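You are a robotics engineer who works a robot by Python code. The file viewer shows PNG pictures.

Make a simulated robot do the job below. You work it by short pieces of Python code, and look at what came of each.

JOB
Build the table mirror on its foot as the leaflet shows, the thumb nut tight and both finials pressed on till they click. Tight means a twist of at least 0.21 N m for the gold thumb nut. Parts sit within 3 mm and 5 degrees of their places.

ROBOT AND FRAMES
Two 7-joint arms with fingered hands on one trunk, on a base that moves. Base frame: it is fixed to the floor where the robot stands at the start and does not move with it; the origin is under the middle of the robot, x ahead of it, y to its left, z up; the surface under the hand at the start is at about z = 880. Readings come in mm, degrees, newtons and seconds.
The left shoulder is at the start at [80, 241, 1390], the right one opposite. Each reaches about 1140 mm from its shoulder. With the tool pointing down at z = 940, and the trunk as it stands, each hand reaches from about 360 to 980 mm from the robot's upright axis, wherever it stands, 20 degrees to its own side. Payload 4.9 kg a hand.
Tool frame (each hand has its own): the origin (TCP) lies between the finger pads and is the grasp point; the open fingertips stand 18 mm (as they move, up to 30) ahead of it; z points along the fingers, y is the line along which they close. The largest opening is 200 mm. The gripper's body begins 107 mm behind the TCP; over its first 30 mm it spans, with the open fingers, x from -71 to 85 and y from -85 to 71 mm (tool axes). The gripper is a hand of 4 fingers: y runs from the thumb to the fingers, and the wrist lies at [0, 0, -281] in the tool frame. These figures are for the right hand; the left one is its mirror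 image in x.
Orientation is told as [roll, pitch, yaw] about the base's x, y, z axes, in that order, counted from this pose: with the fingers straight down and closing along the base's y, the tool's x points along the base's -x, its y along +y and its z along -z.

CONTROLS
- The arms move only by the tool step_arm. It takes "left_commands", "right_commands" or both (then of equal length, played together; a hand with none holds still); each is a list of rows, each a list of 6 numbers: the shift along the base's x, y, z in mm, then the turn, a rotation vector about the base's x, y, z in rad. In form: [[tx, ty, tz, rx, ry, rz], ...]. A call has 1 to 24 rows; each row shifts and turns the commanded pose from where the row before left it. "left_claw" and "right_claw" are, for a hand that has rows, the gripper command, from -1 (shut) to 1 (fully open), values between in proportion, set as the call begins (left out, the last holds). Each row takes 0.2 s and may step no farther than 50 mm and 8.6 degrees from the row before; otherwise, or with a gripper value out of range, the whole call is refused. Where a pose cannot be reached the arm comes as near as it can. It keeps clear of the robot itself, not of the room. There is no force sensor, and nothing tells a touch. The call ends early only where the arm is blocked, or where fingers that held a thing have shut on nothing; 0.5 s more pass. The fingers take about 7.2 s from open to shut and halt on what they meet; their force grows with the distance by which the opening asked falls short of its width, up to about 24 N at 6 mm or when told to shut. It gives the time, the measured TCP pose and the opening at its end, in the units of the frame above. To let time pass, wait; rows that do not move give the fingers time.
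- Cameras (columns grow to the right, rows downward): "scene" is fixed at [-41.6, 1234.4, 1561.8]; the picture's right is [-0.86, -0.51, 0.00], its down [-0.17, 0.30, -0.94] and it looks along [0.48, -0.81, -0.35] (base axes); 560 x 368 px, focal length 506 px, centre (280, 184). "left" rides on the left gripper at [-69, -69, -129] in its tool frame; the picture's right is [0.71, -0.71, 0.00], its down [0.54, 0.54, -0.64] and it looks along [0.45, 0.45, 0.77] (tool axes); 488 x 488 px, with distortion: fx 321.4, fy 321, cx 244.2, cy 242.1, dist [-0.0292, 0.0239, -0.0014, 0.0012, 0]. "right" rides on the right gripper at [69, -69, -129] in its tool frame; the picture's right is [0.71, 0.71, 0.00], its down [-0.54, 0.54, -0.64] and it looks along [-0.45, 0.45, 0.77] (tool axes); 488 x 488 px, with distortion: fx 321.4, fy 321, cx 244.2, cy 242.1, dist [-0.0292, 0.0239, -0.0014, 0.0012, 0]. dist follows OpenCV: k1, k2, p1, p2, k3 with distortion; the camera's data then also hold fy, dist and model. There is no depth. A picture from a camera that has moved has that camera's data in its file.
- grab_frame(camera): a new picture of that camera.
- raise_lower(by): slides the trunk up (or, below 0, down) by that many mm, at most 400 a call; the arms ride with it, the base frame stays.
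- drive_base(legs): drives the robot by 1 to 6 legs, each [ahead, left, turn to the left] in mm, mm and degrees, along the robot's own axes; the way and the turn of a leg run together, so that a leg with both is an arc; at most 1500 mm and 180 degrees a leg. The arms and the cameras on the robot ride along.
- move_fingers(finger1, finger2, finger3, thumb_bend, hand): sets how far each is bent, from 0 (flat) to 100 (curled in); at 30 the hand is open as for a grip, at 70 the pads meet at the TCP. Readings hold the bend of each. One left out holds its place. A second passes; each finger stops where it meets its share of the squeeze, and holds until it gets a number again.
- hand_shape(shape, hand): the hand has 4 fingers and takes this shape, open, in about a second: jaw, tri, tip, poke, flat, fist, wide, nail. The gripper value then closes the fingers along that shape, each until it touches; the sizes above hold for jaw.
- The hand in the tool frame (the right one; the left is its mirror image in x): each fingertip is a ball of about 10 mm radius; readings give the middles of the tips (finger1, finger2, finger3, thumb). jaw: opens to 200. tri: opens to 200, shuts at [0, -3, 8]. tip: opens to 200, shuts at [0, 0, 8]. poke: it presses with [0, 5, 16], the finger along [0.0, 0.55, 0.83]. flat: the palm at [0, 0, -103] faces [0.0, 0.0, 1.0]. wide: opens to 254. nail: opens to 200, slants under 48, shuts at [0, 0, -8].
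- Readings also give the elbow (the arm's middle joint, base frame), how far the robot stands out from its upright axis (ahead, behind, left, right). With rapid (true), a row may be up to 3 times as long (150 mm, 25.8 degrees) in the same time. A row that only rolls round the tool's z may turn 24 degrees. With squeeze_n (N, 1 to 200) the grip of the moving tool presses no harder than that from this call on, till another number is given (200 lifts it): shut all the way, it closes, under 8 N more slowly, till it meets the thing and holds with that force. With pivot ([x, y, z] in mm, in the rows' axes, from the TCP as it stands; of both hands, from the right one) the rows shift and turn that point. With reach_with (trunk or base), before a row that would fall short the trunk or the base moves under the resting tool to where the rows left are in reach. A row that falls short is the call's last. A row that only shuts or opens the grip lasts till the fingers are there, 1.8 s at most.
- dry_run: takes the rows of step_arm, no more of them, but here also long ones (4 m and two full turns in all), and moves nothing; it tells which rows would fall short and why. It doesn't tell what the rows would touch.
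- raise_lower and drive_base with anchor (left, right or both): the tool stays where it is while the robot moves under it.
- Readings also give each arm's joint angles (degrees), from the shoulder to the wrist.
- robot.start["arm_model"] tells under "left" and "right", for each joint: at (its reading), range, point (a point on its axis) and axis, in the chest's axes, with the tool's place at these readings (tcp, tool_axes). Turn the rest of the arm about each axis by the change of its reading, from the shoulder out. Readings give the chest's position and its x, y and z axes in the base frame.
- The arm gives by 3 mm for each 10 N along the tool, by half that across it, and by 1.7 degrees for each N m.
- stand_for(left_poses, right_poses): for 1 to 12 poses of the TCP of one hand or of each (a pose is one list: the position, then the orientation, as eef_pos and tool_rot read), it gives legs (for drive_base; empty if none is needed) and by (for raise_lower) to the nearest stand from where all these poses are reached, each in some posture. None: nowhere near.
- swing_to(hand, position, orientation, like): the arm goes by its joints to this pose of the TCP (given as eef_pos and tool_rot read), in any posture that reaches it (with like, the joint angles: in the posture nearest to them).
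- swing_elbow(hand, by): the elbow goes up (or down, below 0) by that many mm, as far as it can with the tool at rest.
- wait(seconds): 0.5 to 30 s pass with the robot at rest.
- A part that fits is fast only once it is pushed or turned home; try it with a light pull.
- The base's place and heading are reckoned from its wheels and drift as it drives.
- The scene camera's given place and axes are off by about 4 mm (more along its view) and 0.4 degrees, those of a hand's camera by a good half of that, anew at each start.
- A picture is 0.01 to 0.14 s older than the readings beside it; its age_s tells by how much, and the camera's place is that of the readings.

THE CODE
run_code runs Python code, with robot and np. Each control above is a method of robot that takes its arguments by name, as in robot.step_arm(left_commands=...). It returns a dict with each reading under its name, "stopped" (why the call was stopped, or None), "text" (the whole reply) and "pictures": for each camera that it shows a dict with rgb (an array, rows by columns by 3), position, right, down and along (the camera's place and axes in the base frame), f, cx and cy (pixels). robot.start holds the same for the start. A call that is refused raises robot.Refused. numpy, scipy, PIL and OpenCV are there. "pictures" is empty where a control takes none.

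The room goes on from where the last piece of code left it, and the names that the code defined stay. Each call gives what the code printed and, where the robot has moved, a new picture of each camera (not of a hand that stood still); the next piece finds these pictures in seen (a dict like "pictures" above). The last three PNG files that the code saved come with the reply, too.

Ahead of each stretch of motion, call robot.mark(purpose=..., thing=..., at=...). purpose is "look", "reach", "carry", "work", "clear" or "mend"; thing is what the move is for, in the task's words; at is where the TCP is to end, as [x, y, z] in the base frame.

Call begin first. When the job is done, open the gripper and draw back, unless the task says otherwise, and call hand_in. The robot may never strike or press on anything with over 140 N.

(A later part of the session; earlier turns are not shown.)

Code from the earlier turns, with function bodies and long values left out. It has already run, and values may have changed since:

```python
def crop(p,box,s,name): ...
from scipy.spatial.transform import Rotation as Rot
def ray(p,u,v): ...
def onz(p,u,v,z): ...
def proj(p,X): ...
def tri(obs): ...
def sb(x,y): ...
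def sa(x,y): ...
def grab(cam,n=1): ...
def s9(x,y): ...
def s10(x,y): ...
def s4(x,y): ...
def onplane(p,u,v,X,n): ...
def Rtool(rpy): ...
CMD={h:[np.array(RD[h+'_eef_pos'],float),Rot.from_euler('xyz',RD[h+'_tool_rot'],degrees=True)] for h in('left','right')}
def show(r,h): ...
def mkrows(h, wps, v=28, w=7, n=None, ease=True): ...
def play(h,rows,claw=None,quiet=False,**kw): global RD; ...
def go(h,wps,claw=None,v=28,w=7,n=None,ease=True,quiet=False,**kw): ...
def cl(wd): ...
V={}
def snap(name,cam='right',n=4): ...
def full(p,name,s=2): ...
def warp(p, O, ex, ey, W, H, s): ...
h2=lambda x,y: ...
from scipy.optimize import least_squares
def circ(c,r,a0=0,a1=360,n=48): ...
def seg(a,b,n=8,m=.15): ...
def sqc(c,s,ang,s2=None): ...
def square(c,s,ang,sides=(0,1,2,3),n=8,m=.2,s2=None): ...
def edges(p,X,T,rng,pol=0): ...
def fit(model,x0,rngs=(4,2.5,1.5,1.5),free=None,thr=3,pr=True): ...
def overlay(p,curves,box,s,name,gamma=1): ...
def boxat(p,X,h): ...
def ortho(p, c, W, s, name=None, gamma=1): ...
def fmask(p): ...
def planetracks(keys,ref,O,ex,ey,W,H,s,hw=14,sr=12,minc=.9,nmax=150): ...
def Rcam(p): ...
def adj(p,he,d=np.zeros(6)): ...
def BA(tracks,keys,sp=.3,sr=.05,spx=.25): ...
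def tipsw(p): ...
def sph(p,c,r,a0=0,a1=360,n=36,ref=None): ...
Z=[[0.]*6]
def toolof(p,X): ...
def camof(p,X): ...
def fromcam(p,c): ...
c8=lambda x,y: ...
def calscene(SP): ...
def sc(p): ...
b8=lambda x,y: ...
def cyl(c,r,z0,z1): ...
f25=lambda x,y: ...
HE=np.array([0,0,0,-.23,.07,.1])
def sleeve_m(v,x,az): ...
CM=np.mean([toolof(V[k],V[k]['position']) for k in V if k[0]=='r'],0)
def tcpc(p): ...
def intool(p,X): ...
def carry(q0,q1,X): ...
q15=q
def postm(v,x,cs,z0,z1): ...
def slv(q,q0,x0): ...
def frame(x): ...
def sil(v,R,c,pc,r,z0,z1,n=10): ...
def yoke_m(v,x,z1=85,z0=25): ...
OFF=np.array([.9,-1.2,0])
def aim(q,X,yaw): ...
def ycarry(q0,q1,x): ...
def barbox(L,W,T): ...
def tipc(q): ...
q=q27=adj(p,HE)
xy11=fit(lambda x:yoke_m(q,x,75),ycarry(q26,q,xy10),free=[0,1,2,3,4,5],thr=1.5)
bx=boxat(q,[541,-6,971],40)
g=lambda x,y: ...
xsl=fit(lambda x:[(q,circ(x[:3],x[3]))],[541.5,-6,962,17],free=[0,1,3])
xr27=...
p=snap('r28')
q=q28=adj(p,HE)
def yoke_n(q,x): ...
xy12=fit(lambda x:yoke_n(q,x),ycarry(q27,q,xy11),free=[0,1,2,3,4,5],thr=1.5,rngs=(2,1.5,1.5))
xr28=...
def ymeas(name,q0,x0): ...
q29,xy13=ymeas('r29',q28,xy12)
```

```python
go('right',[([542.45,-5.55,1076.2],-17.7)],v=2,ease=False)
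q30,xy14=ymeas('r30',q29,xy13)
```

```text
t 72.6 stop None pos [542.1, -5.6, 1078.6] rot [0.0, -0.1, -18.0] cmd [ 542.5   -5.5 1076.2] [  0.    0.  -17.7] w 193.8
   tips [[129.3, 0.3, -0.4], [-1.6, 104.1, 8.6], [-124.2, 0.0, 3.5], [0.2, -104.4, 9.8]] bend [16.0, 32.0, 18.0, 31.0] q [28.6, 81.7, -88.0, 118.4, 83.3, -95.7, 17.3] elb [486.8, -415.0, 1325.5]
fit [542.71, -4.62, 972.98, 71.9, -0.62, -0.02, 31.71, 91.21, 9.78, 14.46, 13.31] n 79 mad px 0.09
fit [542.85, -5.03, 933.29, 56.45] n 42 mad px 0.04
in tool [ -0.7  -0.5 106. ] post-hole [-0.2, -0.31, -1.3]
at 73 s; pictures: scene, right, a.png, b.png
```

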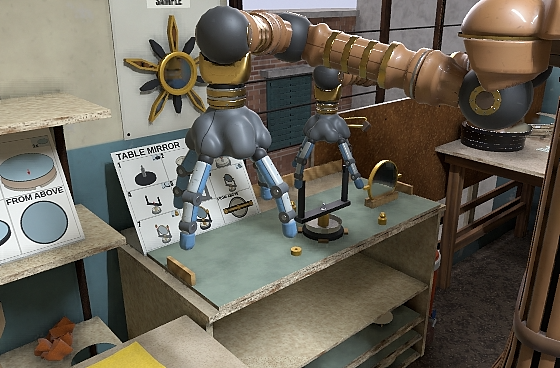

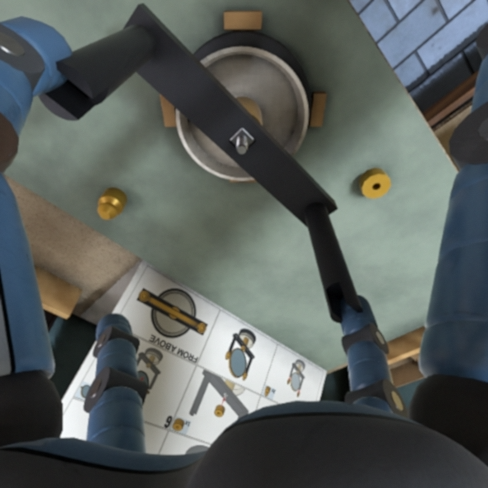

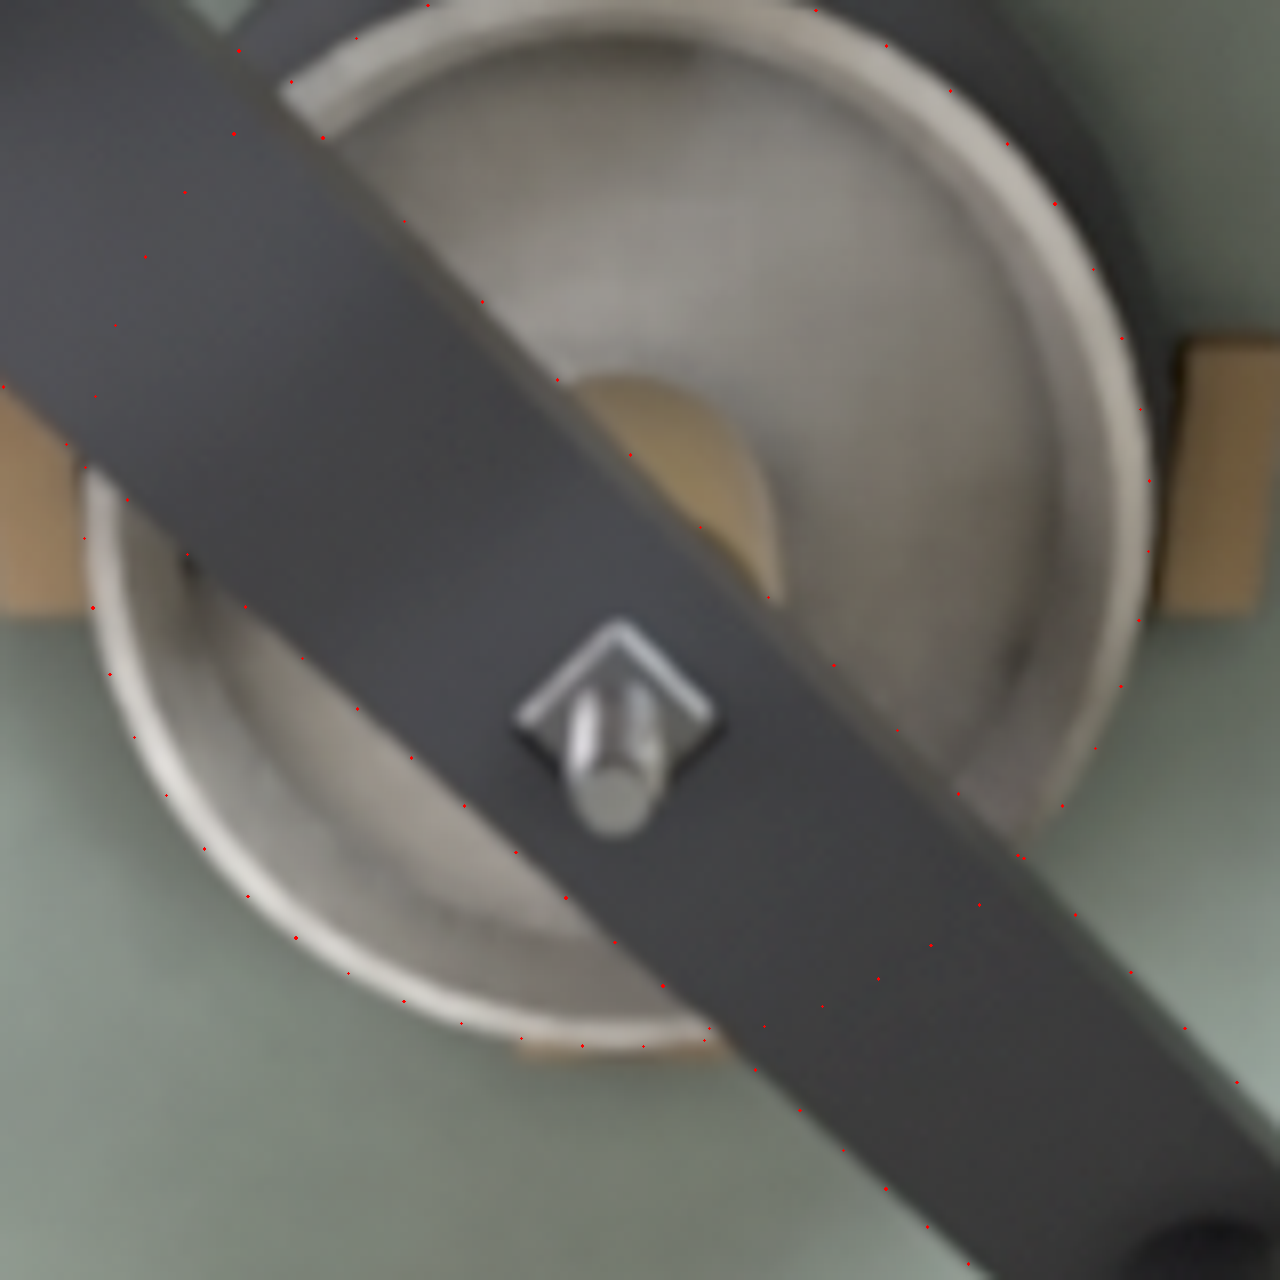

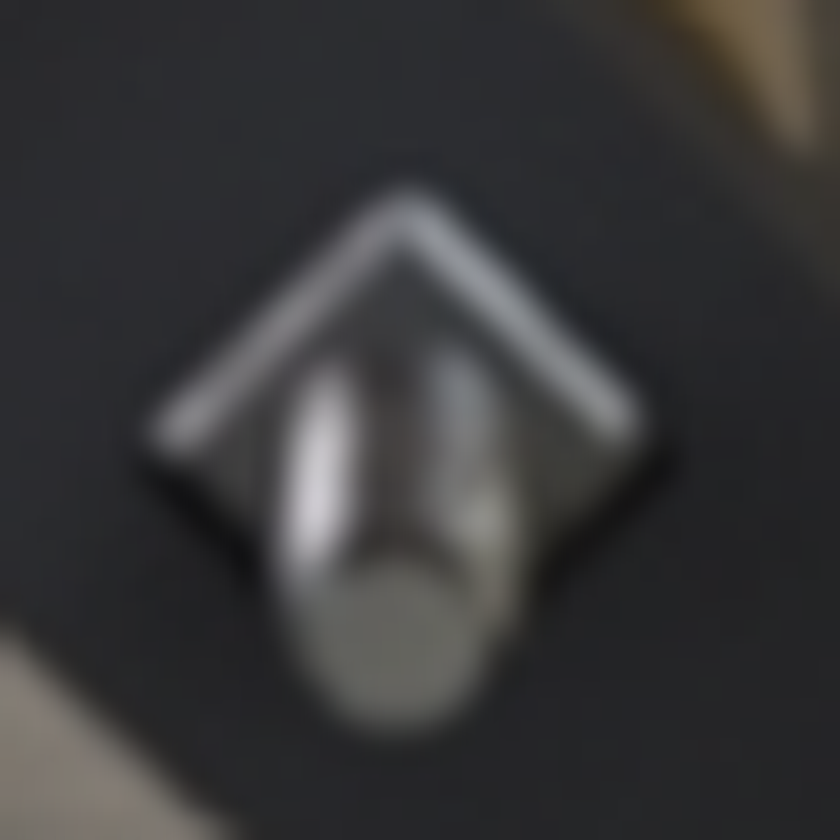

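```python
def nut_m(v,x,half=55):
    d=v['position']-x[:3];az=np.degrees(np.arctan2(d[1],d[0]))
    return [(v,circ([x[0],x[1],x[2]+x[4]],x[3])),(v,circ(x[:3],x[3],az-half,az+half,20),[-.7,0,1])]
for k,zt in(('r21',898.5),('r22',898.2),('r25',898.9),('r24',900)):
    v=adj(V[k],HE);xn=fit(lambda x:nut_m(v,x),[545.5,157.5,zt,14.8,12],free=[0,1,3,4],thr=1.5)
overlay(v,[m[1] for m in nut_m(v,xn)],boxat(v,xn[:3],35),12,'a.png')
robot.mark(purpose='clear',thing='yoke',at=[542,-6,1125])
play('right',Z,claw=1)
q31,xy15=ymeas('r31',q30,xy14)
overlay(v,[m[1] for m in nut_m(v,xn)],boxat(v,xn[:3],35),12,'c.png')
```

```text
fit [544.98, 157.62, 898.5, 14.58, 13.09] n 68 mad px 0.12
fit [546.2, 157.53, 898.2, 14.55, 13.19] n 68 mad px 0.11
fit [546.69, 157.23, 898.9, 14.59, 13.12] n 68 mad px 0.11
fit [545.72, 157.19, 900.0, 14.65, 12.93] n 68 mad px 0.12
t 73.6 stop None pos [541.7, -4.8, 1077.3] rot [0.0, -0.1, -18.0] cmd [ 542.5   -5.5 1076.2] [  0.    0.  -17.7] w 199.9
   tips [[129.3, 0.3, -0.4], [-0.4, 109.1, 9.1], [-127.2, -0.5, 1.4], [-0.2, -106.9, 7.4]] bend [16.0, 30.0, 17.0, 30.0] q [28.5, 81.6, -88.1, 118.3, 83.1, -95.7, 17.3] elb [489.5, -413.4, 1326.1]
fit [541.83, -5.51, 973.37, 71.68, -0.15, -0.15, 31.71, 91.21, 9.78, 14.46, 13.31] n 79 mad px 0.10
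fit [542.04, -5.92, 933.59, 56.45] n 42 mad px 0.05
in tool [ -0.3  -1.3 104.8] post-hole [-0.13, -0.31, -1.38]
at 74 s; pictures: scene, right, a.png, b.png, c.png
```

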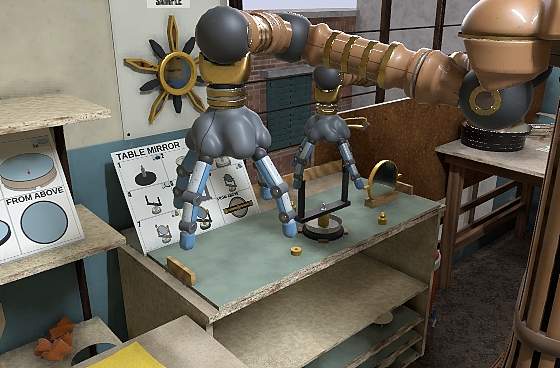

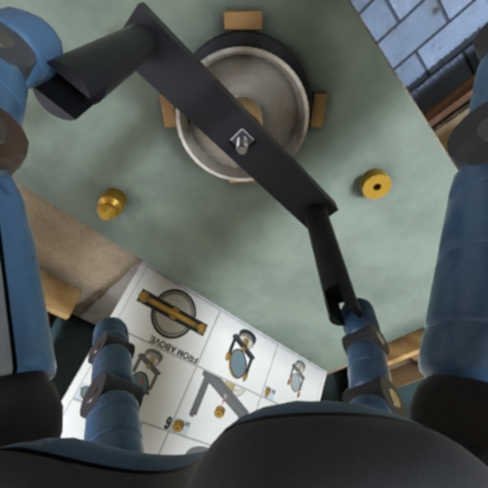

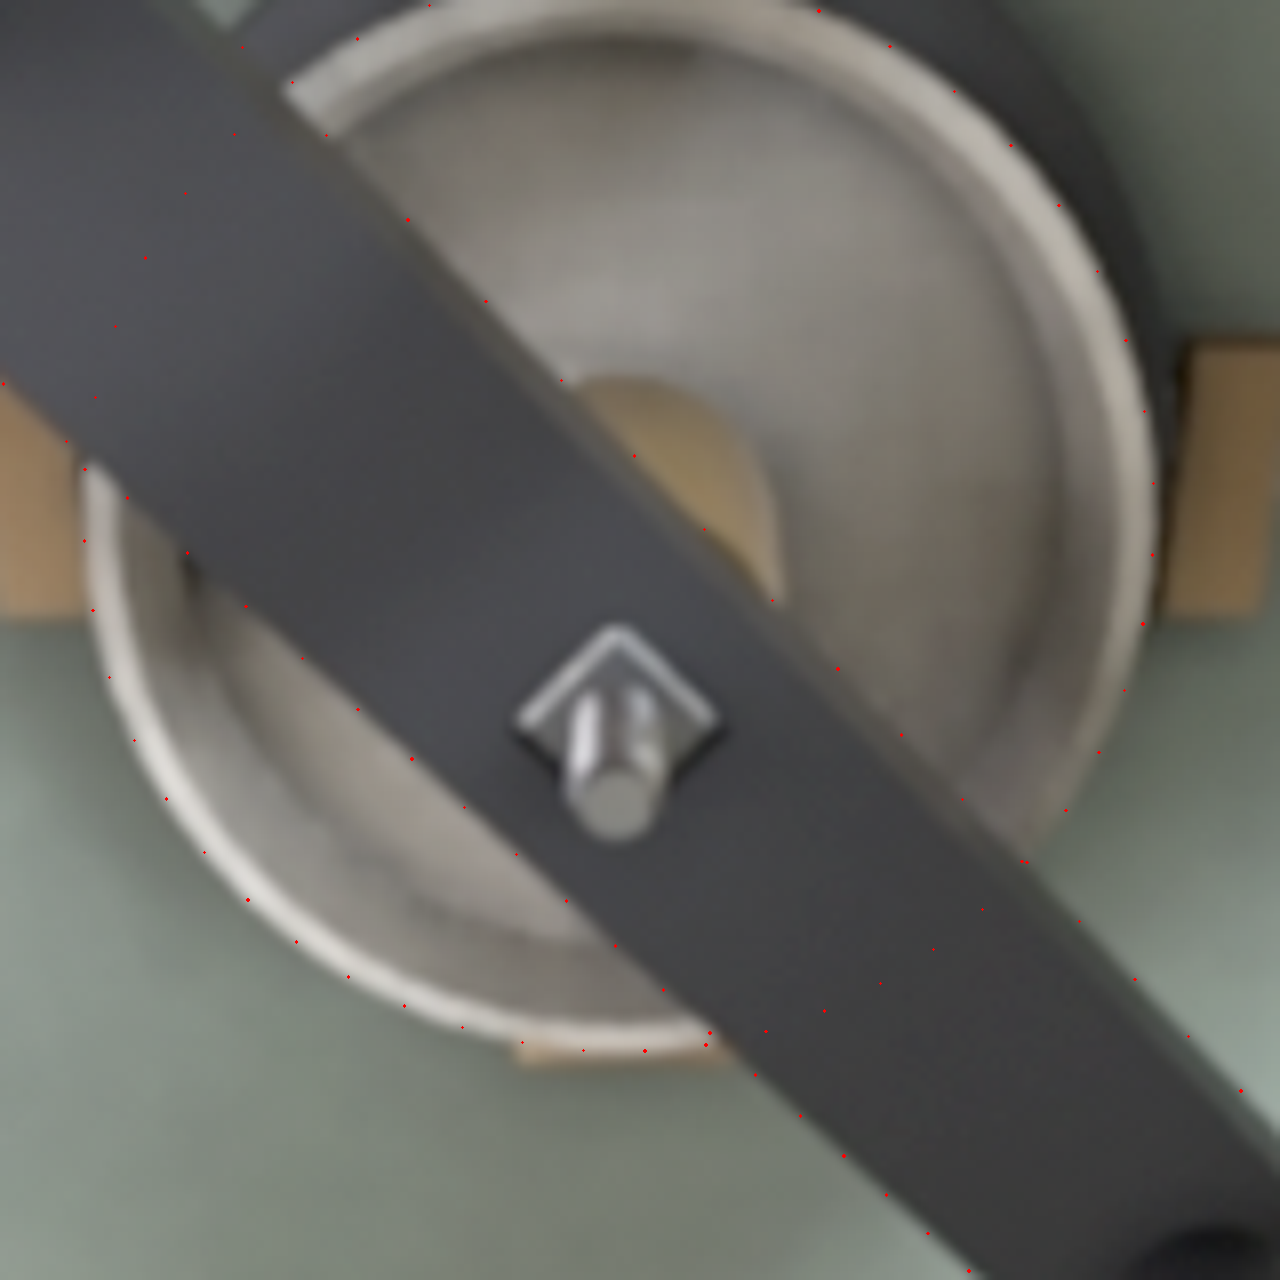

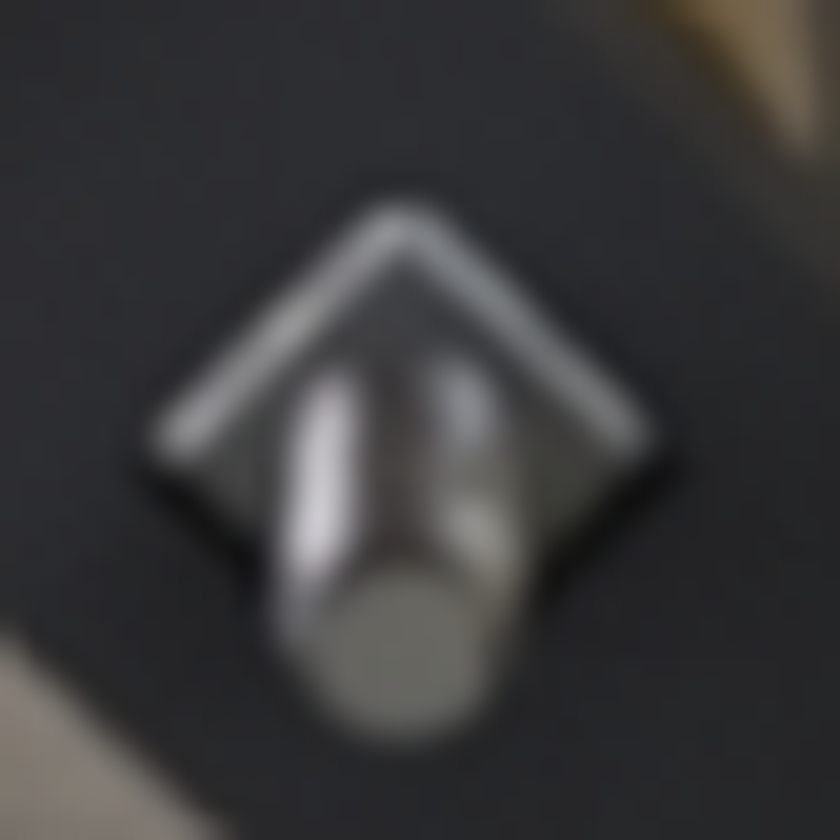

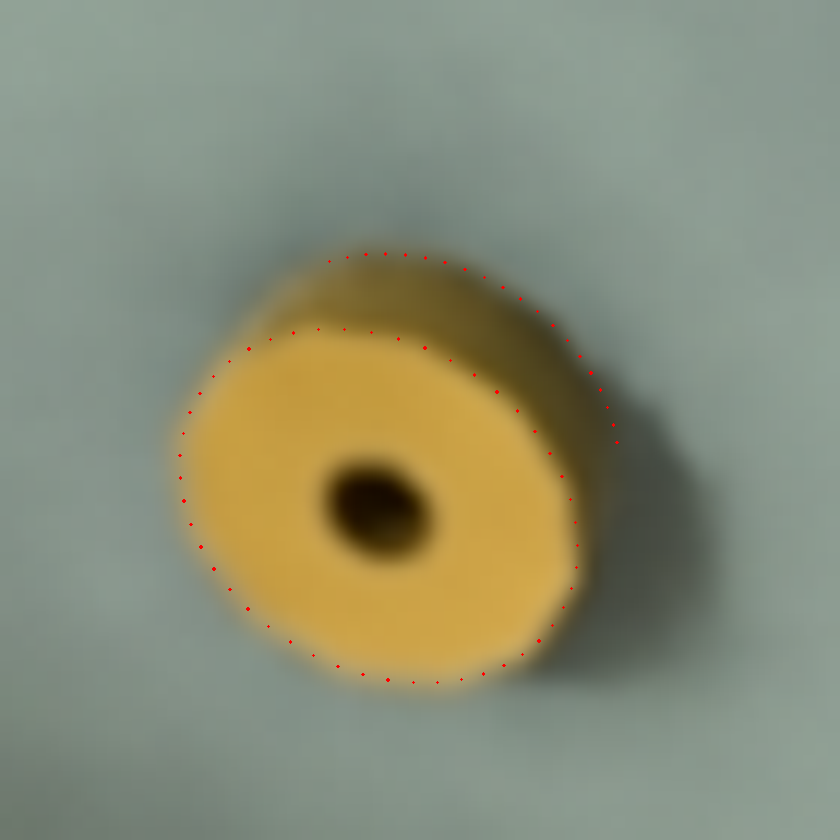

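```python
def toolcam(q):
    Rt=Rtool(q['rpy']);t=dict(q);t.update(position=CM-OFF,right=Rt.T@q['right'],down=Rt.T@q['down'],along=Rt.T@q['along']);return t
tc=toolcam(q15)
for nm,a,b,c_,d_ in(('tips24',(925,452),(320,888),(890,886),(252,440)),('tips37',(1023,400),(287,915),(925,915),(155,390)),('tips50',(1100,365),(262,938),(948,940),(65,352))):
    s=least_squares(lambda x:(proj(tc,[[x[0],-x[1],x[2]],[-x[0],-x[1],x[2]]])-[f25(*a),f25(*b)]).ravel(),[65,12,-50])
    print(nm,s.x,s.fun,'f2',onplane(tc,*f25(*c_),[s.x[1],0,0],[1,0,0]),'th',onplane(tc,*f25(*d_),[s.x[1],0,0],[1,0,0]))
    if nm=='tips24':
        print([onplane(tc,*f25(*e),[0,-s.x[1],0],[0,1,0]) for e in[(1012,395),(850,490),(960,388)]])
        print([onplane(tc,*f25(*e),[s.x[1],0,0],[1,0,0]) for e in[(160,392),(332,480),(210,378)]])
go('right',[([542.4,-5.5,1090],-17.7),([542,-5,1122],-17.7)],v=9)
snap('r32')
RD=robot.hand_shape(shape='jaw',hand='right')
rows=mkrows('right',[([505,30,1125],55),([478,85,1118],128),([490,140,1070],150),([535,166,990],153)],v=20,w=7.5)
print(len(rows),robot.dry_run(right_commands=mkrows('right',[([505,30,1125],55),([478,85,1118],128),([490,140,1070],150),([535,166,990],153),([546,164,917],153)],v=40,w=15))['text'])
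```

```text
tips24 [ 62.5  12.1 -51.3] [ 0.6  0.9 -1.1 -1.5] f2 [ 12.1  59.6 -53. ] th [ 12.1 -65.7 -52. ]
[array([ 72.6, -12.1, -51.5]), array([ 53.3, -12.1, -48.2]), array([ 69.1, -12.1, -44.6])]
[array([ 12.1, -75.1, -54.2]), array([ 12.1, -56.5, -49.5]), array([ 12.1, -72.6, -47.1])]
tips37 [ 73.1  11.8 -53. ] [ 0.1  0.2 -0.2 -0.3] f2 [ 11.8  71.6 -53.8] th [ 11.8 -75.6 -54. ]
tips50 [ 80.   12.  -55.5] [-0.2 -0.3  0.3  0.5] f2 [ 12.   78.  -56.4] th [ 12.  -83.  -57.3]
t 75.7 stop None pos [540.7, -4.4, 1122.7] rot [0.1, -0.1, -18.0] cmd [ 542.   -5. 1122.] [  0.    0.  -17.7] w 198.8
   tips [[142.8, 0.3, -11.4], [0.5, 109.6, 7.4], [-144.5, -0.7, -12.1], [-0.5, -110.2, 7.8]] bend [0.0, 30.0, 0.0, 30.0] q [28.1, 84.5, -84.2, 118.6, 87.6, -97.7, 18.0] elb [492.1, -414.1, 1352.1]
30 every row is in reach
right fingertips at the last pose, as now bent (base frame): [[643.0, 113.0, 909.0], [495.0, 66.0, 909.0], [447.0, 214.0, 910.0], [595.0, 262.0, 909.0]]
at 77 s; pictures: scene, right
```

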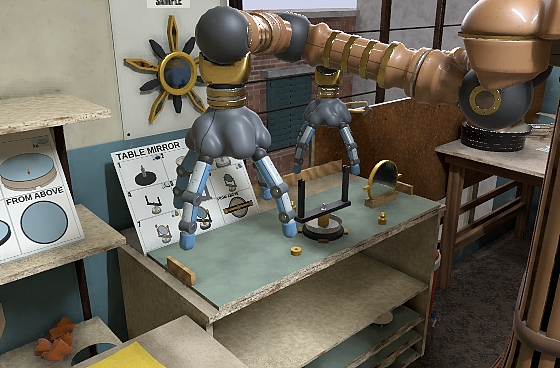

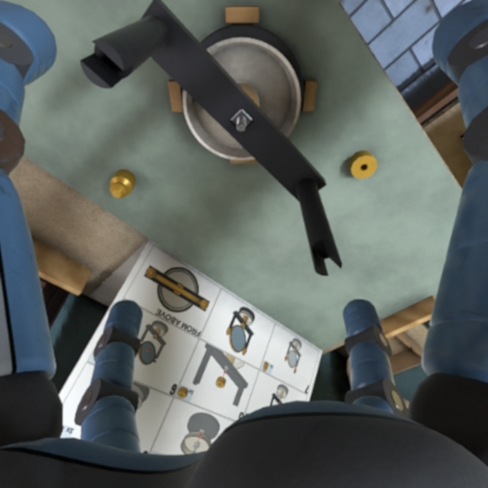

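```python
def handpts(tcp,yaw,rt):
    kr=np.interp(rt,[10,24,37,50,110],[55,66,76,83,98]);kz=np.interp(rt,[24,50,110],[-52,-57,-68])
    jr=np.interp(rt,[10,24,50,110],[34,47,69,108]);jz=np.interp(rt,[24,50,110],[-12,-17,-29])
    ch=np.array([[rt,8],[jr,jz],[kr,kz],[58,-118]]);L=np.vstack([np.linspace(ch[i],ch[i+1],8) for i in range(3)])
    Pn=[[r*np.cos(a),r*np.sin(a),z,12] for a in np.radians([0,90,180,270]) for r,z in L]
    Pn+=[[r*np.cos(a),r*np.sin(a),z,12] for a in np.radians(np.arange(0,360,10)) for r in(25,57) for z in(-115,-135,-155)]
    Pn+=[[69,-69,-132,25]]
    Pn=np.array(Pn);return Pn[:,:3]@Rtool([0,0,yaw]).T+tcp,Pn[:,3]
YC=np.array([542.5,-6.3,973]);YU=np.array([np.cos(np.radians(71.8)),np.sin(np.radians(71.8)),0])
def clear_yoke(tcp,yaw,rt):
    X,r=handpts(np.array(tcp,float),yaw,rt);m=1e9
    for s in(1,-1):
        c=YC+s*91.2*YU;dr=np.maximum(np.linalg.norm(X[:,:2]-c[:2],axis=1)-9.8,0);dz=np.maximum(np.maximum(X[:,2]-1088,963-X[:,2]),0)
        m=min(m,(np.hypot(dr,dz)-r).min())
    return m
def simrows(rows,r0,r1):
    p,R=CMD['right'][0].copy(),CMD['right'][1];out=[]
    for i,x in enumerate(rows):
        p=p+x[:3];R=Rot.from_rotvec(x[3:])*R;rt=max(r1,r0-2.7*i) if r1<r0 else r1
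        out.append((int(clear_yoke(p,R.as_euler('xyz',degrees=True)[2],rt)),int(np.linalg.norm(p+[0,0,281]-RD['left_elbow']))))
    return out
rows=mkrows('right',[([505,25,1125],55),([475,80,1120],130),([482,140,1075],151),([520,170,1005],153),([545,166,960],153)],v=20,w=7.3)
sim=simrows(rows,110,41);print(len(rows),sim,clear_yoke([544,164,917],153,41))
if min(s[0] for s in sim)>12:
    robot.mark(purpose='reach',thing='gold thumb nut',at=[545,163,918])
    play('right',rows,claw=cl(60))
    p=snap('r33');q=q33=adj(p,HE)
    xn=fit(lambda x:nut_m(q,x),[546,157.3,898.5,14.6,13.1],free=[0,1,2],thr=1.5,rngs=(7,4,2,1.5));print(intool(q,xn[:3]),tcpc(q))
    overlay(q,[m[1] for m in nut_m(q,xn)],(0,0,488,488),2.5,'a.png')
```

```text
33 [(15, 243), (14, 241), (16, 238), (19, 235), (24, 232), (30, 229), (30, 226), (19, 223), (16, 220), (16, 217), (19, 214), (28, 210), (39, 205), (42, 201), (30, 197), (21, 192), (16, 188), (17, 184), (23, 180), (32, 176), (43, 173), (45, 166), (31, 160), (19, 155), (19, 154), (16, 160), (16, 169), (21, 180), (30, 193), (28, 208), (16, 225), (12, 239), (11, 245)] 9.688280050444838
at 77 s; pictures: none, as the robot has not moved
```

```python
robot.mark(purpose='reach',thing='gold thumb nut',at=[545,163,918])
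play('right',rows,claw=cl(60))
p=snap('r33');q=q33=adj(p,HE)
xn=fit(lambda x:nut_m(q,x),[546,157.3,898.5,14.6,13.1],free=[0,1,2],thr=1.5,rngs=(7,4,2,1.5));print(intool(q,xn[:3]),tcpc(q))
overlay(q,[m[1] for m in nut_m(q,xn)],(0,0,488,488),2.5,'a.png')
snap('s33','scene',2);crop(V['s33'],(240,140,370,280),7,'b.png')
```

```text
t 84.3 stop None pos [541.2, 165.9, 960.4] rot [-0.1, -0.2, 152.5] cmd [545. 166. 960.] [  0.   0. 153.] w 59.7
   tips [[38.7, 0.1, 8.1], [0.1, 38.7, 7.7], [-40.3, -0.4, 7.2], [0.3, -39.8, 7.3]] bend [58.0, 58.0, 58.0, 58.0] q [6.4, 77.6, -96.9, 98.1, 76.6, -84.7, -149.5] elb [516.4, -248.4, 1287.1]
fit [546.75, 156.29, 898.75, 14.6, 13.1] n 61 mad px 0.14
[11.7  7.5 61.8] [540.  168.1 960.6]
at 84 s; pictures: scene, right, a.png, b.png
```

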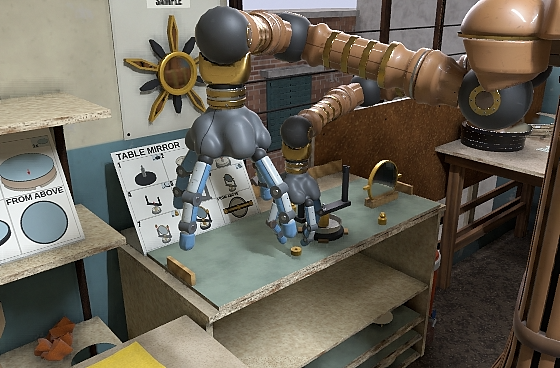

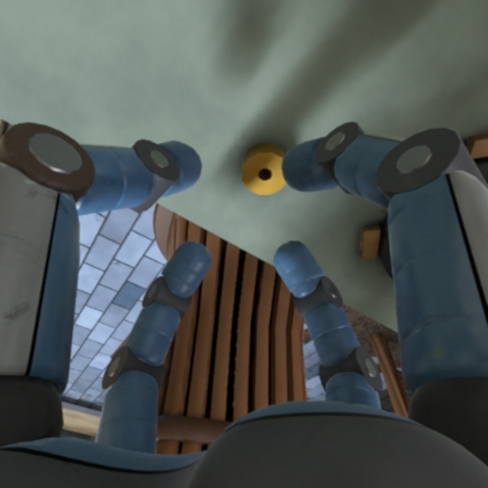

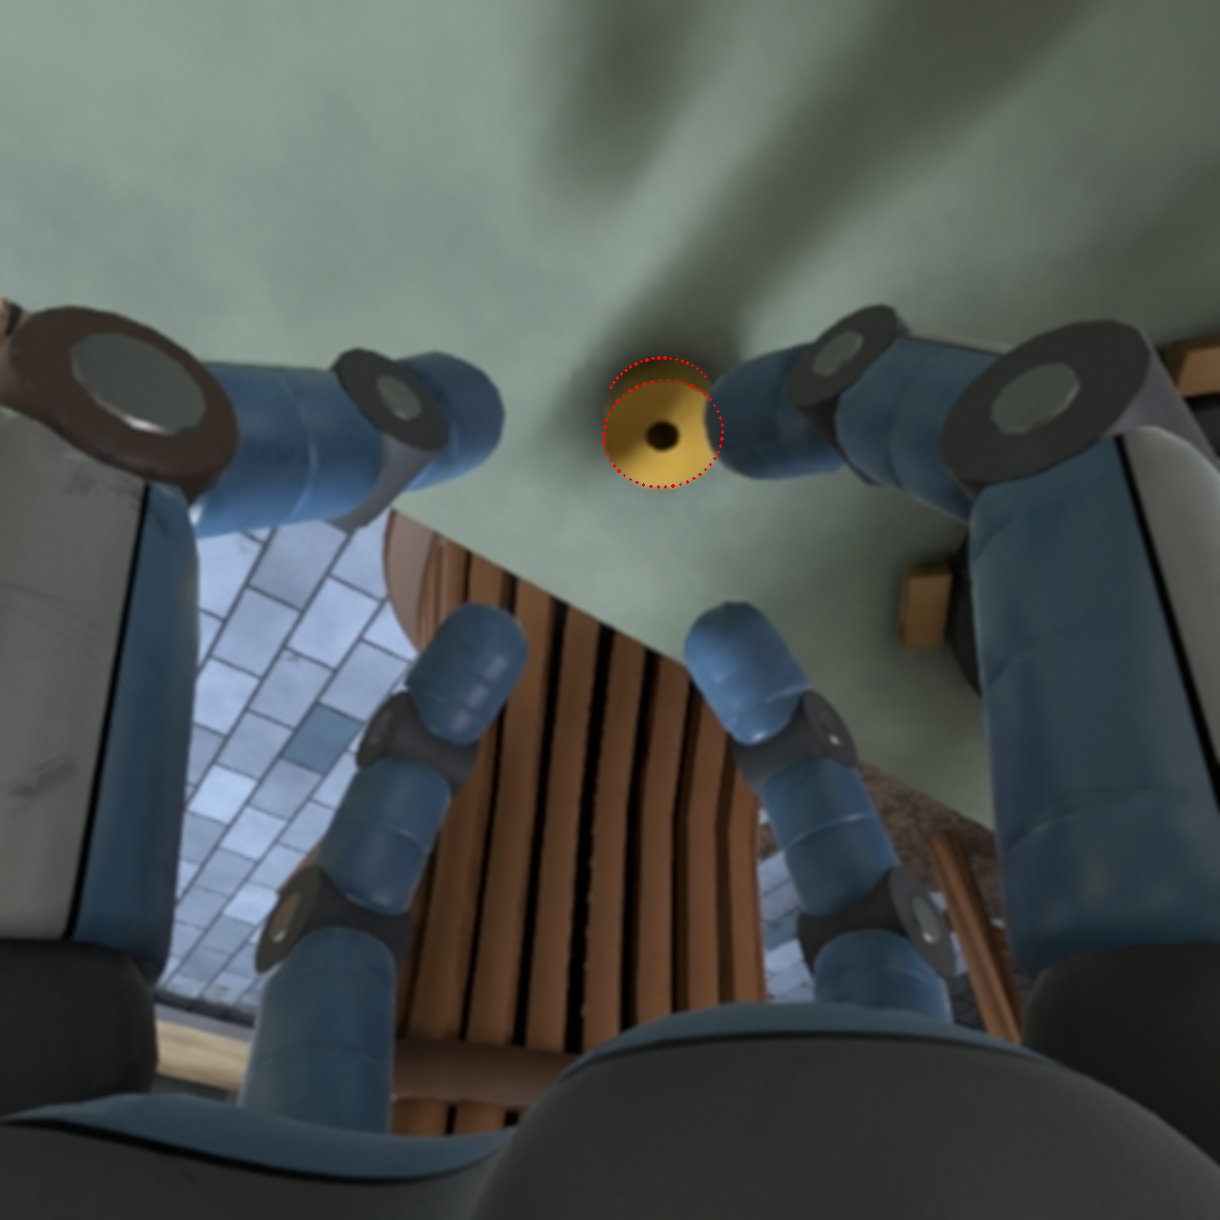

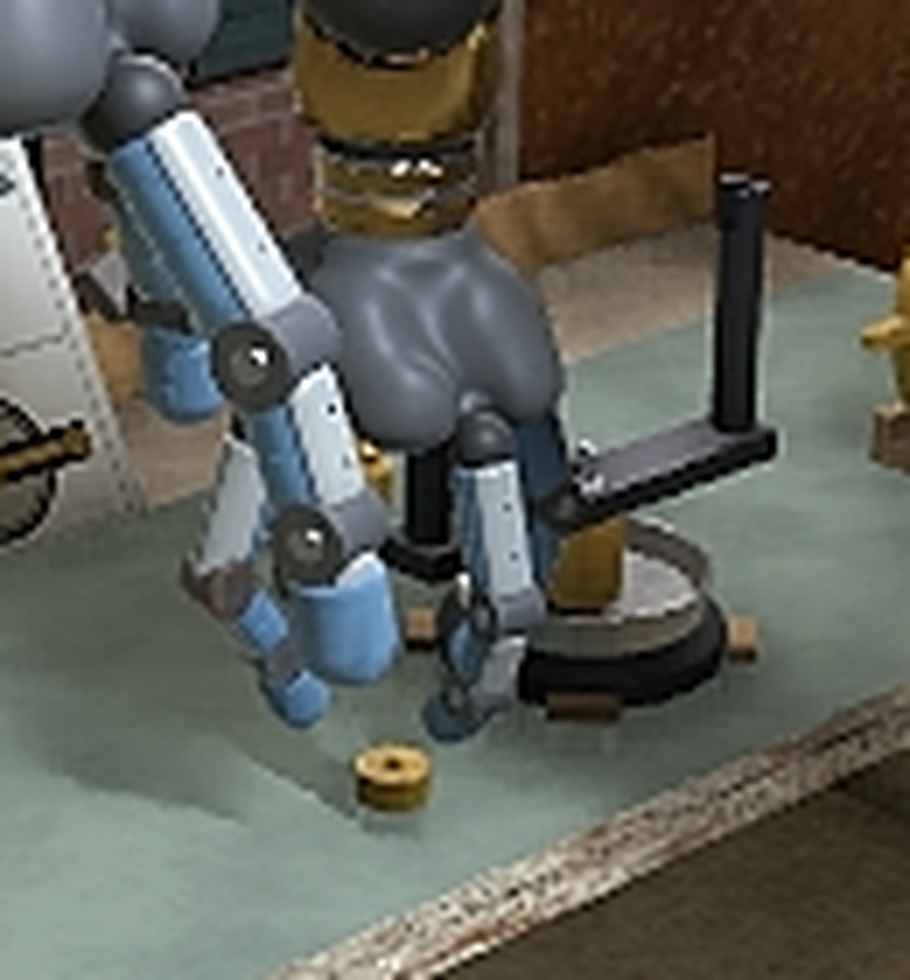

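```python
go('right',[([549.1,158.2,940],153),([549.1,158.2,917],153)],v=8)
p=snap('r34');q=q34=adj(p,HE)
xn=fit(lambda x:nut_m(q,x),xn,free=[0,1,2],thr=1.5,rngs=(7,4,2,1.5));print(intool(q,xn[:3]),tcpc(q))
xnh=fit(lambda x:[(q,circ(x[:3],x[3]))],[*xn[:2],xn[2]+13.1,4.1],free=[0,1,3])
overlay(q,[m[1] for m in nut_m(q,xn)],(130,110,360,320),5,'a.png')
```

```text
t 86.3 stop None pos [545.6, 159.4, 917.2] rot [0.2, -0.3, 152.9] cmd [549.1 158.2 917. ] [  0.   0. 153.] w 59.7
   tips [[38.7, 0.1, 8.1], [0.1, 38.7, 7.7], [-40.3, -0.4, 7.2], [0.3, -39.8, 7.3]] bend [58.0, 58.0, 58.0, 58.0] q [7.0, 74.8, -99.3, 96.2, 73.7, -82.5, -151.6] elb [512.0, -253.4, 1268.0]
fit [547.55, 156.53, 899.27, 14.6, 13.1] n 66 mad px 0.22
[ 4.7  1.3 19.8] [544.1 159.9 919.1]
fit [547.43, 156.56, 912.37, 4.03] n 48 mad px 0.06
at 86 s; pictures: scene, right, a.png
```

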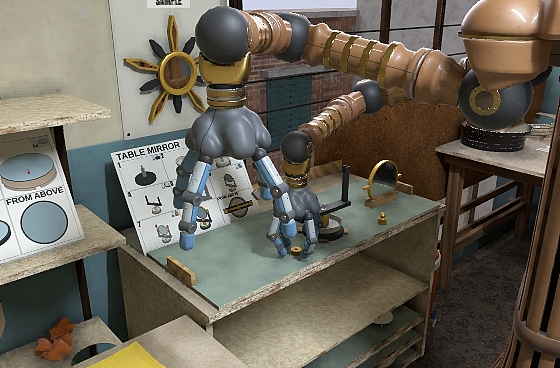

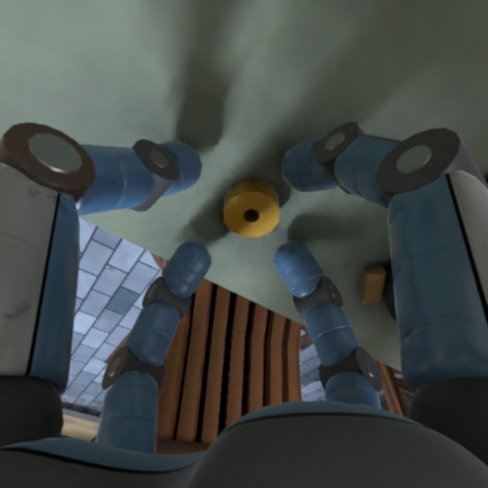

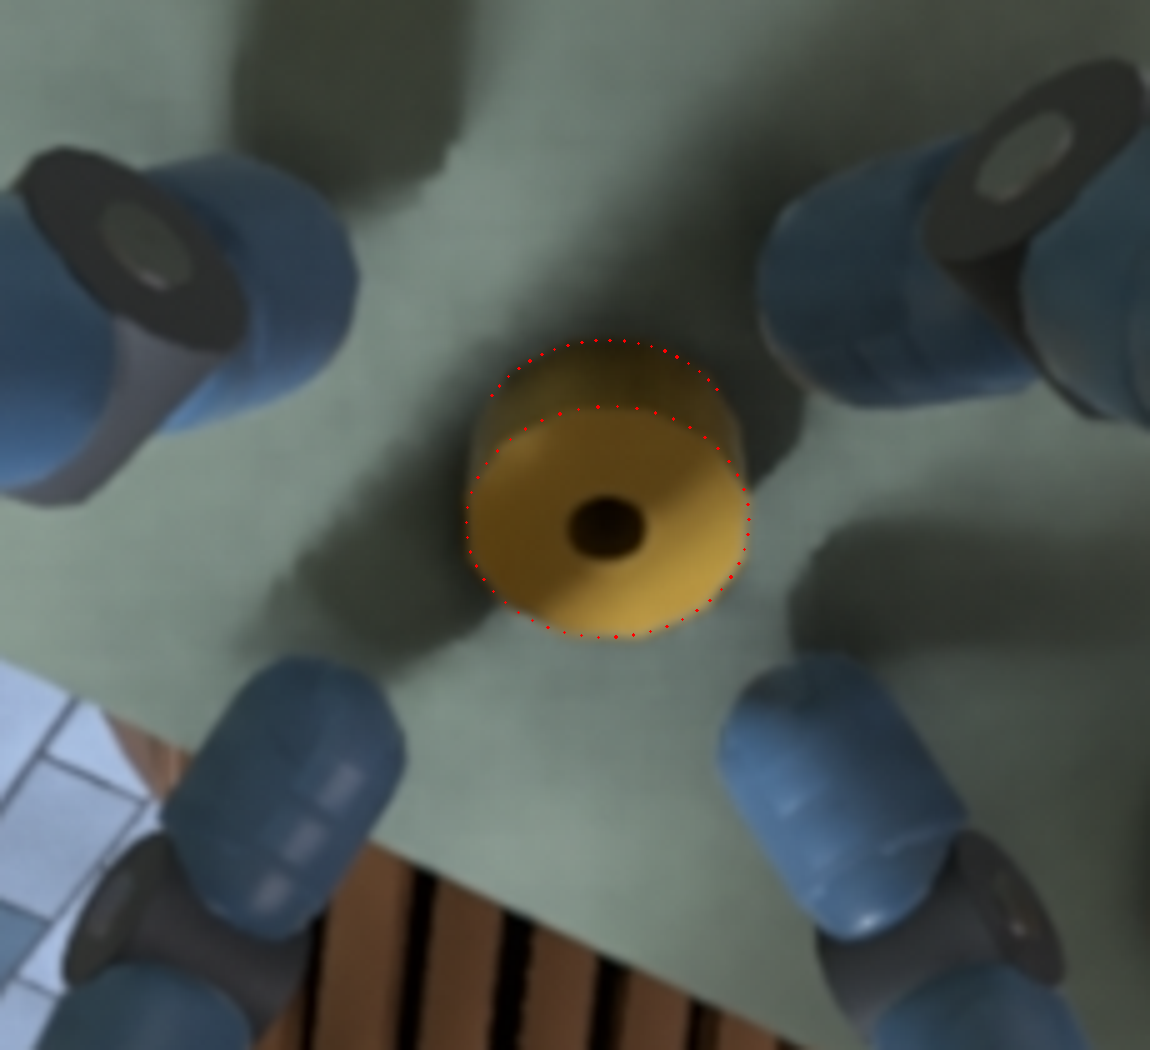

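```python
go('right',[([549.1,158.2,913.8],153)],v=2,ease=False)
p=snap('r35');q=q35=adj(p,HE)
xn=fit(lambda x:nut_m(q,x),xn,free=[0,1,2],thr=1.5,rngs=(5,3,2,1.5));print(intool(q,xn[:3]),tcpc(q))
overlay(q,[m[1] for m in nut_m(q,xn)],(130,110,360,320),5,'a.png')
```

```text
t 87.2 stop None pos [546.4, 158.8, 914.3] rot [0.2, -0.3, 152.9] cmd [549.1 158.2 913.8] [  0.   0. 153.] w 59.7
   tips [[38.7, 0.1, 8.1], [0.1, 38.7, 7.7], [-40.3, -0.4, 7.2], [0.3, -39.8, 7.3]] bend [58.0, 58.0, 58.0, 58.0] q [6.9, 74.5, -99.4, 95.8, 73.5, -82.3, -151.8] elb [510.0, -249.2, 1266.4]
fit [547.14, 156.85, 899.38, 14.6, 13.1] n 68 mad px 0.23
[ 4.2  2.2 15.8] [544.5 160.8 915.2]
at 87 s; pictures: scene, right, a.png
```

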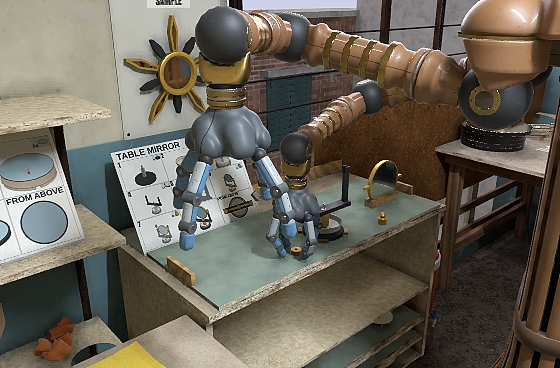

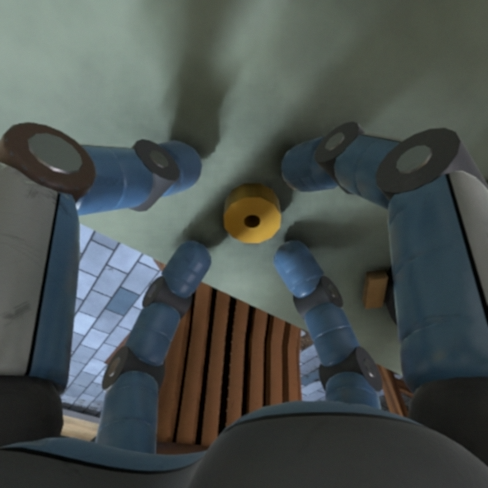

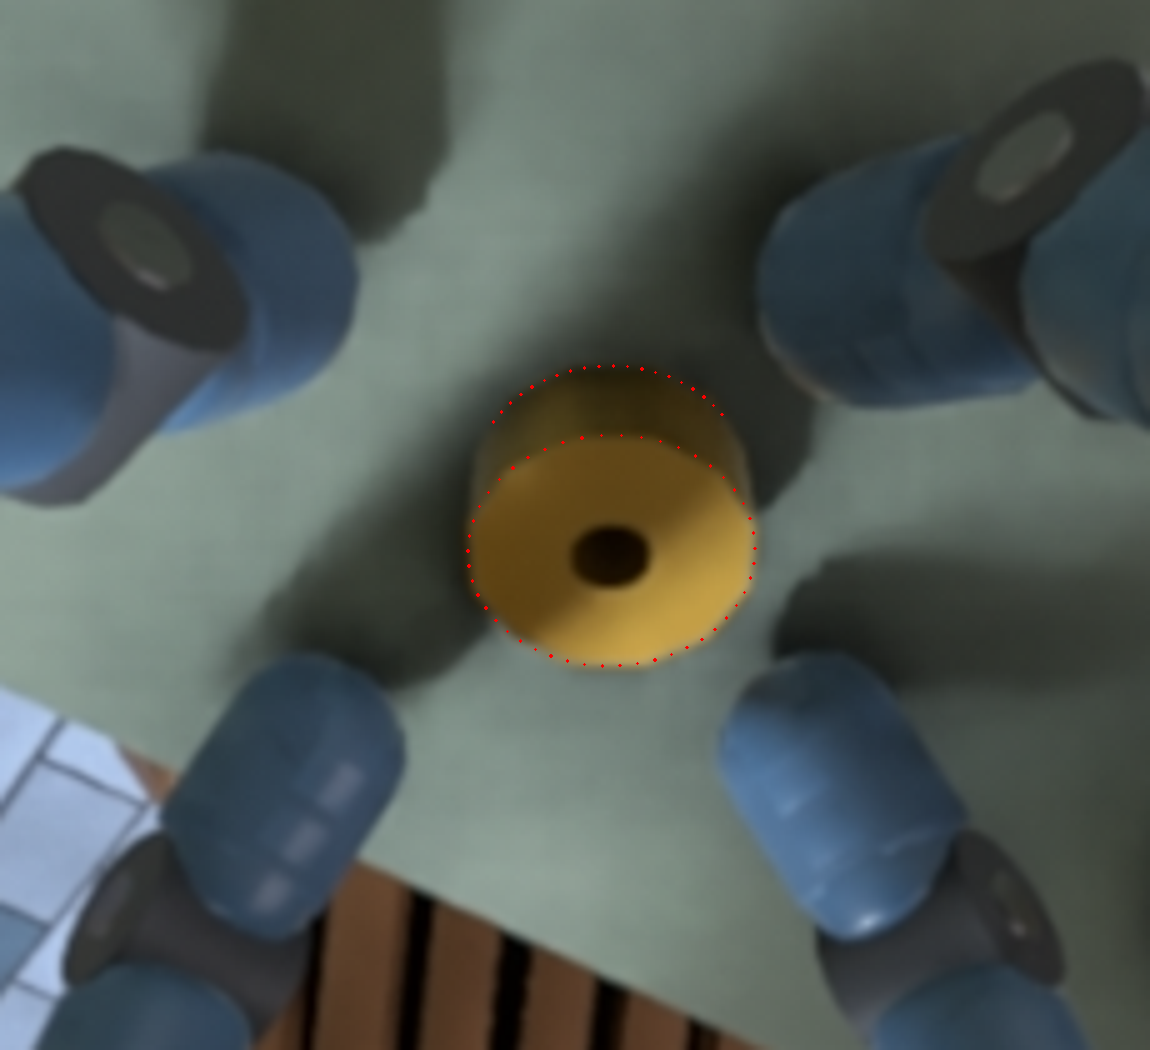

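```python
play('right',Z,claw=-1,squeeze_n=12)
p=snap('r36');q=q36=adj(p,HE)
def poly(c,R,ang,n=12,k=4):
    a=np.radians(ang+np.arange(n+1)*360/n);v=np.array(c)+R*np.stack([np.cos(a),np.sin(a),0*a],1);L=[seg(v[i],v[i+1],k,.2) for i in range(n)]
    return np.vstack([l[0] for l in L]),np.vstack([l[1] for l in L])
def nutfit(q,c,R=15,free=(0,1,2,4)):
    best=None
    for a in(0,10,20):
        x=fit(lambda x:[(q,poly(x[:3],x[3],x[4]))],[*c,R,a],free=free,pr=False,thr=1.5,rngs=(3,2,1.5,1.5))
        X,T=poly(x[:3],x[3],x[4]);e=edges(q,X,T,1.5);m=np.mean(np.minimum(abs(((proj(q,X)-e[0])*e[1]).sum(1)),.5))
        if best is None or m<best[0]:best=(m,x)
    print('nut',best[1].round(2).tolist(),'err %.2f'%best[0],'tool',intool(q,best[1][:3]).round(2).tolist());return best[1]
for v in(q33,q34,q35): nutfit(v,[547.2,156.6,912])
crop(q,(170,150,320,290),7,'a.png')
```

```text
t 89.2 stop None pos [546.4, 158.6, 914.1] rot [0.2, -0.3, 152.9] cmd [549.1 158.2 913.8] [  0.   0. 153.] w 24.8
   tips [[22.5, -0.8, 8.2], [-0.7, 25.4, 8.0], [-19.7, 0.4, 8.3], [0.2, -19.4, 7.1]] bend [65.0, 64.0, 66.0, 65.0] q [6.9, 74.5, -99.5, 95.8, 73.4, -82.3, -151.8] elb [510.0, -249.2, 1266.4]
nut [546.43, 156.14, 911.24, 15.0, 3.73] err 0.22 tool [11.42, 7.76, 49.28]
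nut [547.07, 156.4, 911.75, 15.0, 2.82] err 0.14 tool [4.28, 1.72, 7.3]
nut [546.74, 156.7, 911.98, 15.0, 2.87] err 0.16 tool [3.89, 2.59, 3.18]
at 89 s; pictures: scene, right, a.png
```

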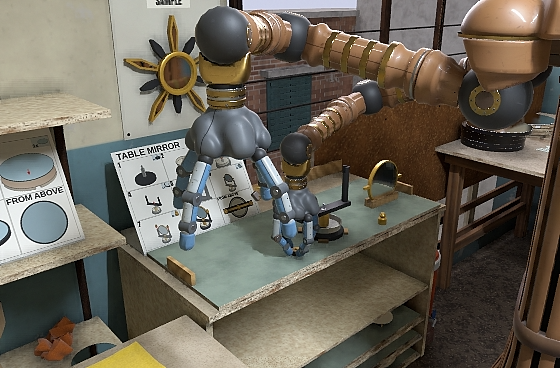

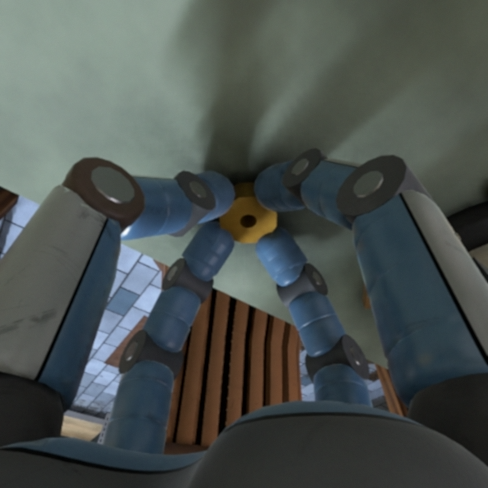

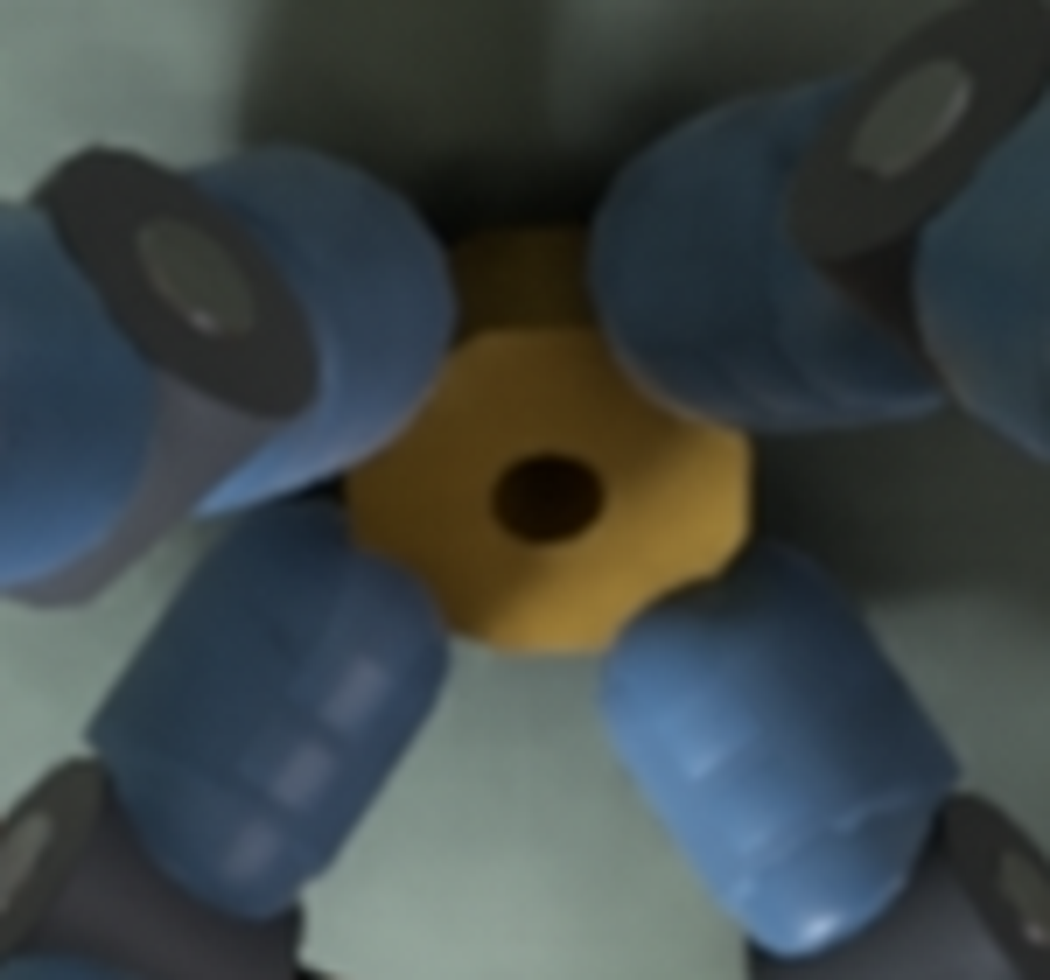

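```python
def nuthole(q,c):
    x=fit(lambda x:[(q,circ(x[:3],x[3]))],[*c,4.03],free=[0,1,3],pr=False);return x
n36=nuthole(q,onz(q,170+548/7-.5,150+500/7-.5,tcpc(q)[2]-3.2));print(n36,intool(q,n36[:3]))
robot.mark(purpose='carry',thing='gold thumb nut',at=[543,-6,1003])
go('right',[([549,159,922],153),([547,163,940],153)],v=7,ease=False)
p=snap('r37');q=q37=adj(p,HE)
n37=nuthole(q,carry(q36,q,n36[:3]));print(n37,intool(q,n37[:3]))
crop(q,(170,150,320,290),7,'a.png')
rows=mkrows('right',[([525,168,985],151),([482,135,1015],143),([466,80,1022],130),([472,35,1022],120),([494,10,1020],117)],v=18,w=5)
sim=simrows(rows,25,25);print(len(rows),sim)
```

```text
[546.2 158.4 911.8   4.1] [2.5 1.1 3.2]
t 90.6 stop None pos [543.9, 163.1, 940.5] rot [0.2, -0.3, 152.9] cmd [547. 163. 940.] [  0.   0. 153.] w 24.5
   tips [[22.9, -0.1, 7.1], [0.1, 24.5, 6.7], [-19.7, 0.4, 8.3], [0.2, -19.4, 7.1]] bend [65.0, 64.0, 66.0, 65.0] q [6.6, 75.8, -97.6, 97.0, 74.9, -84.1, -151.0] elb [515.7, -249.5, 1273.8]
[545.1 161.9 935.9   4.1] [2.7 1.3 3.2]
16 [(9, 259), (11, 246), (16, 230), (22, 217), (19, 212), (12, 208), (14, 206), (19, 211), (30, 219), (39, 228), (40, 238), (26, 249), (20, 261), (17, 270), (19, 277), (21, 280)]
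at 91 s; pictures: scene, right, a.png
```

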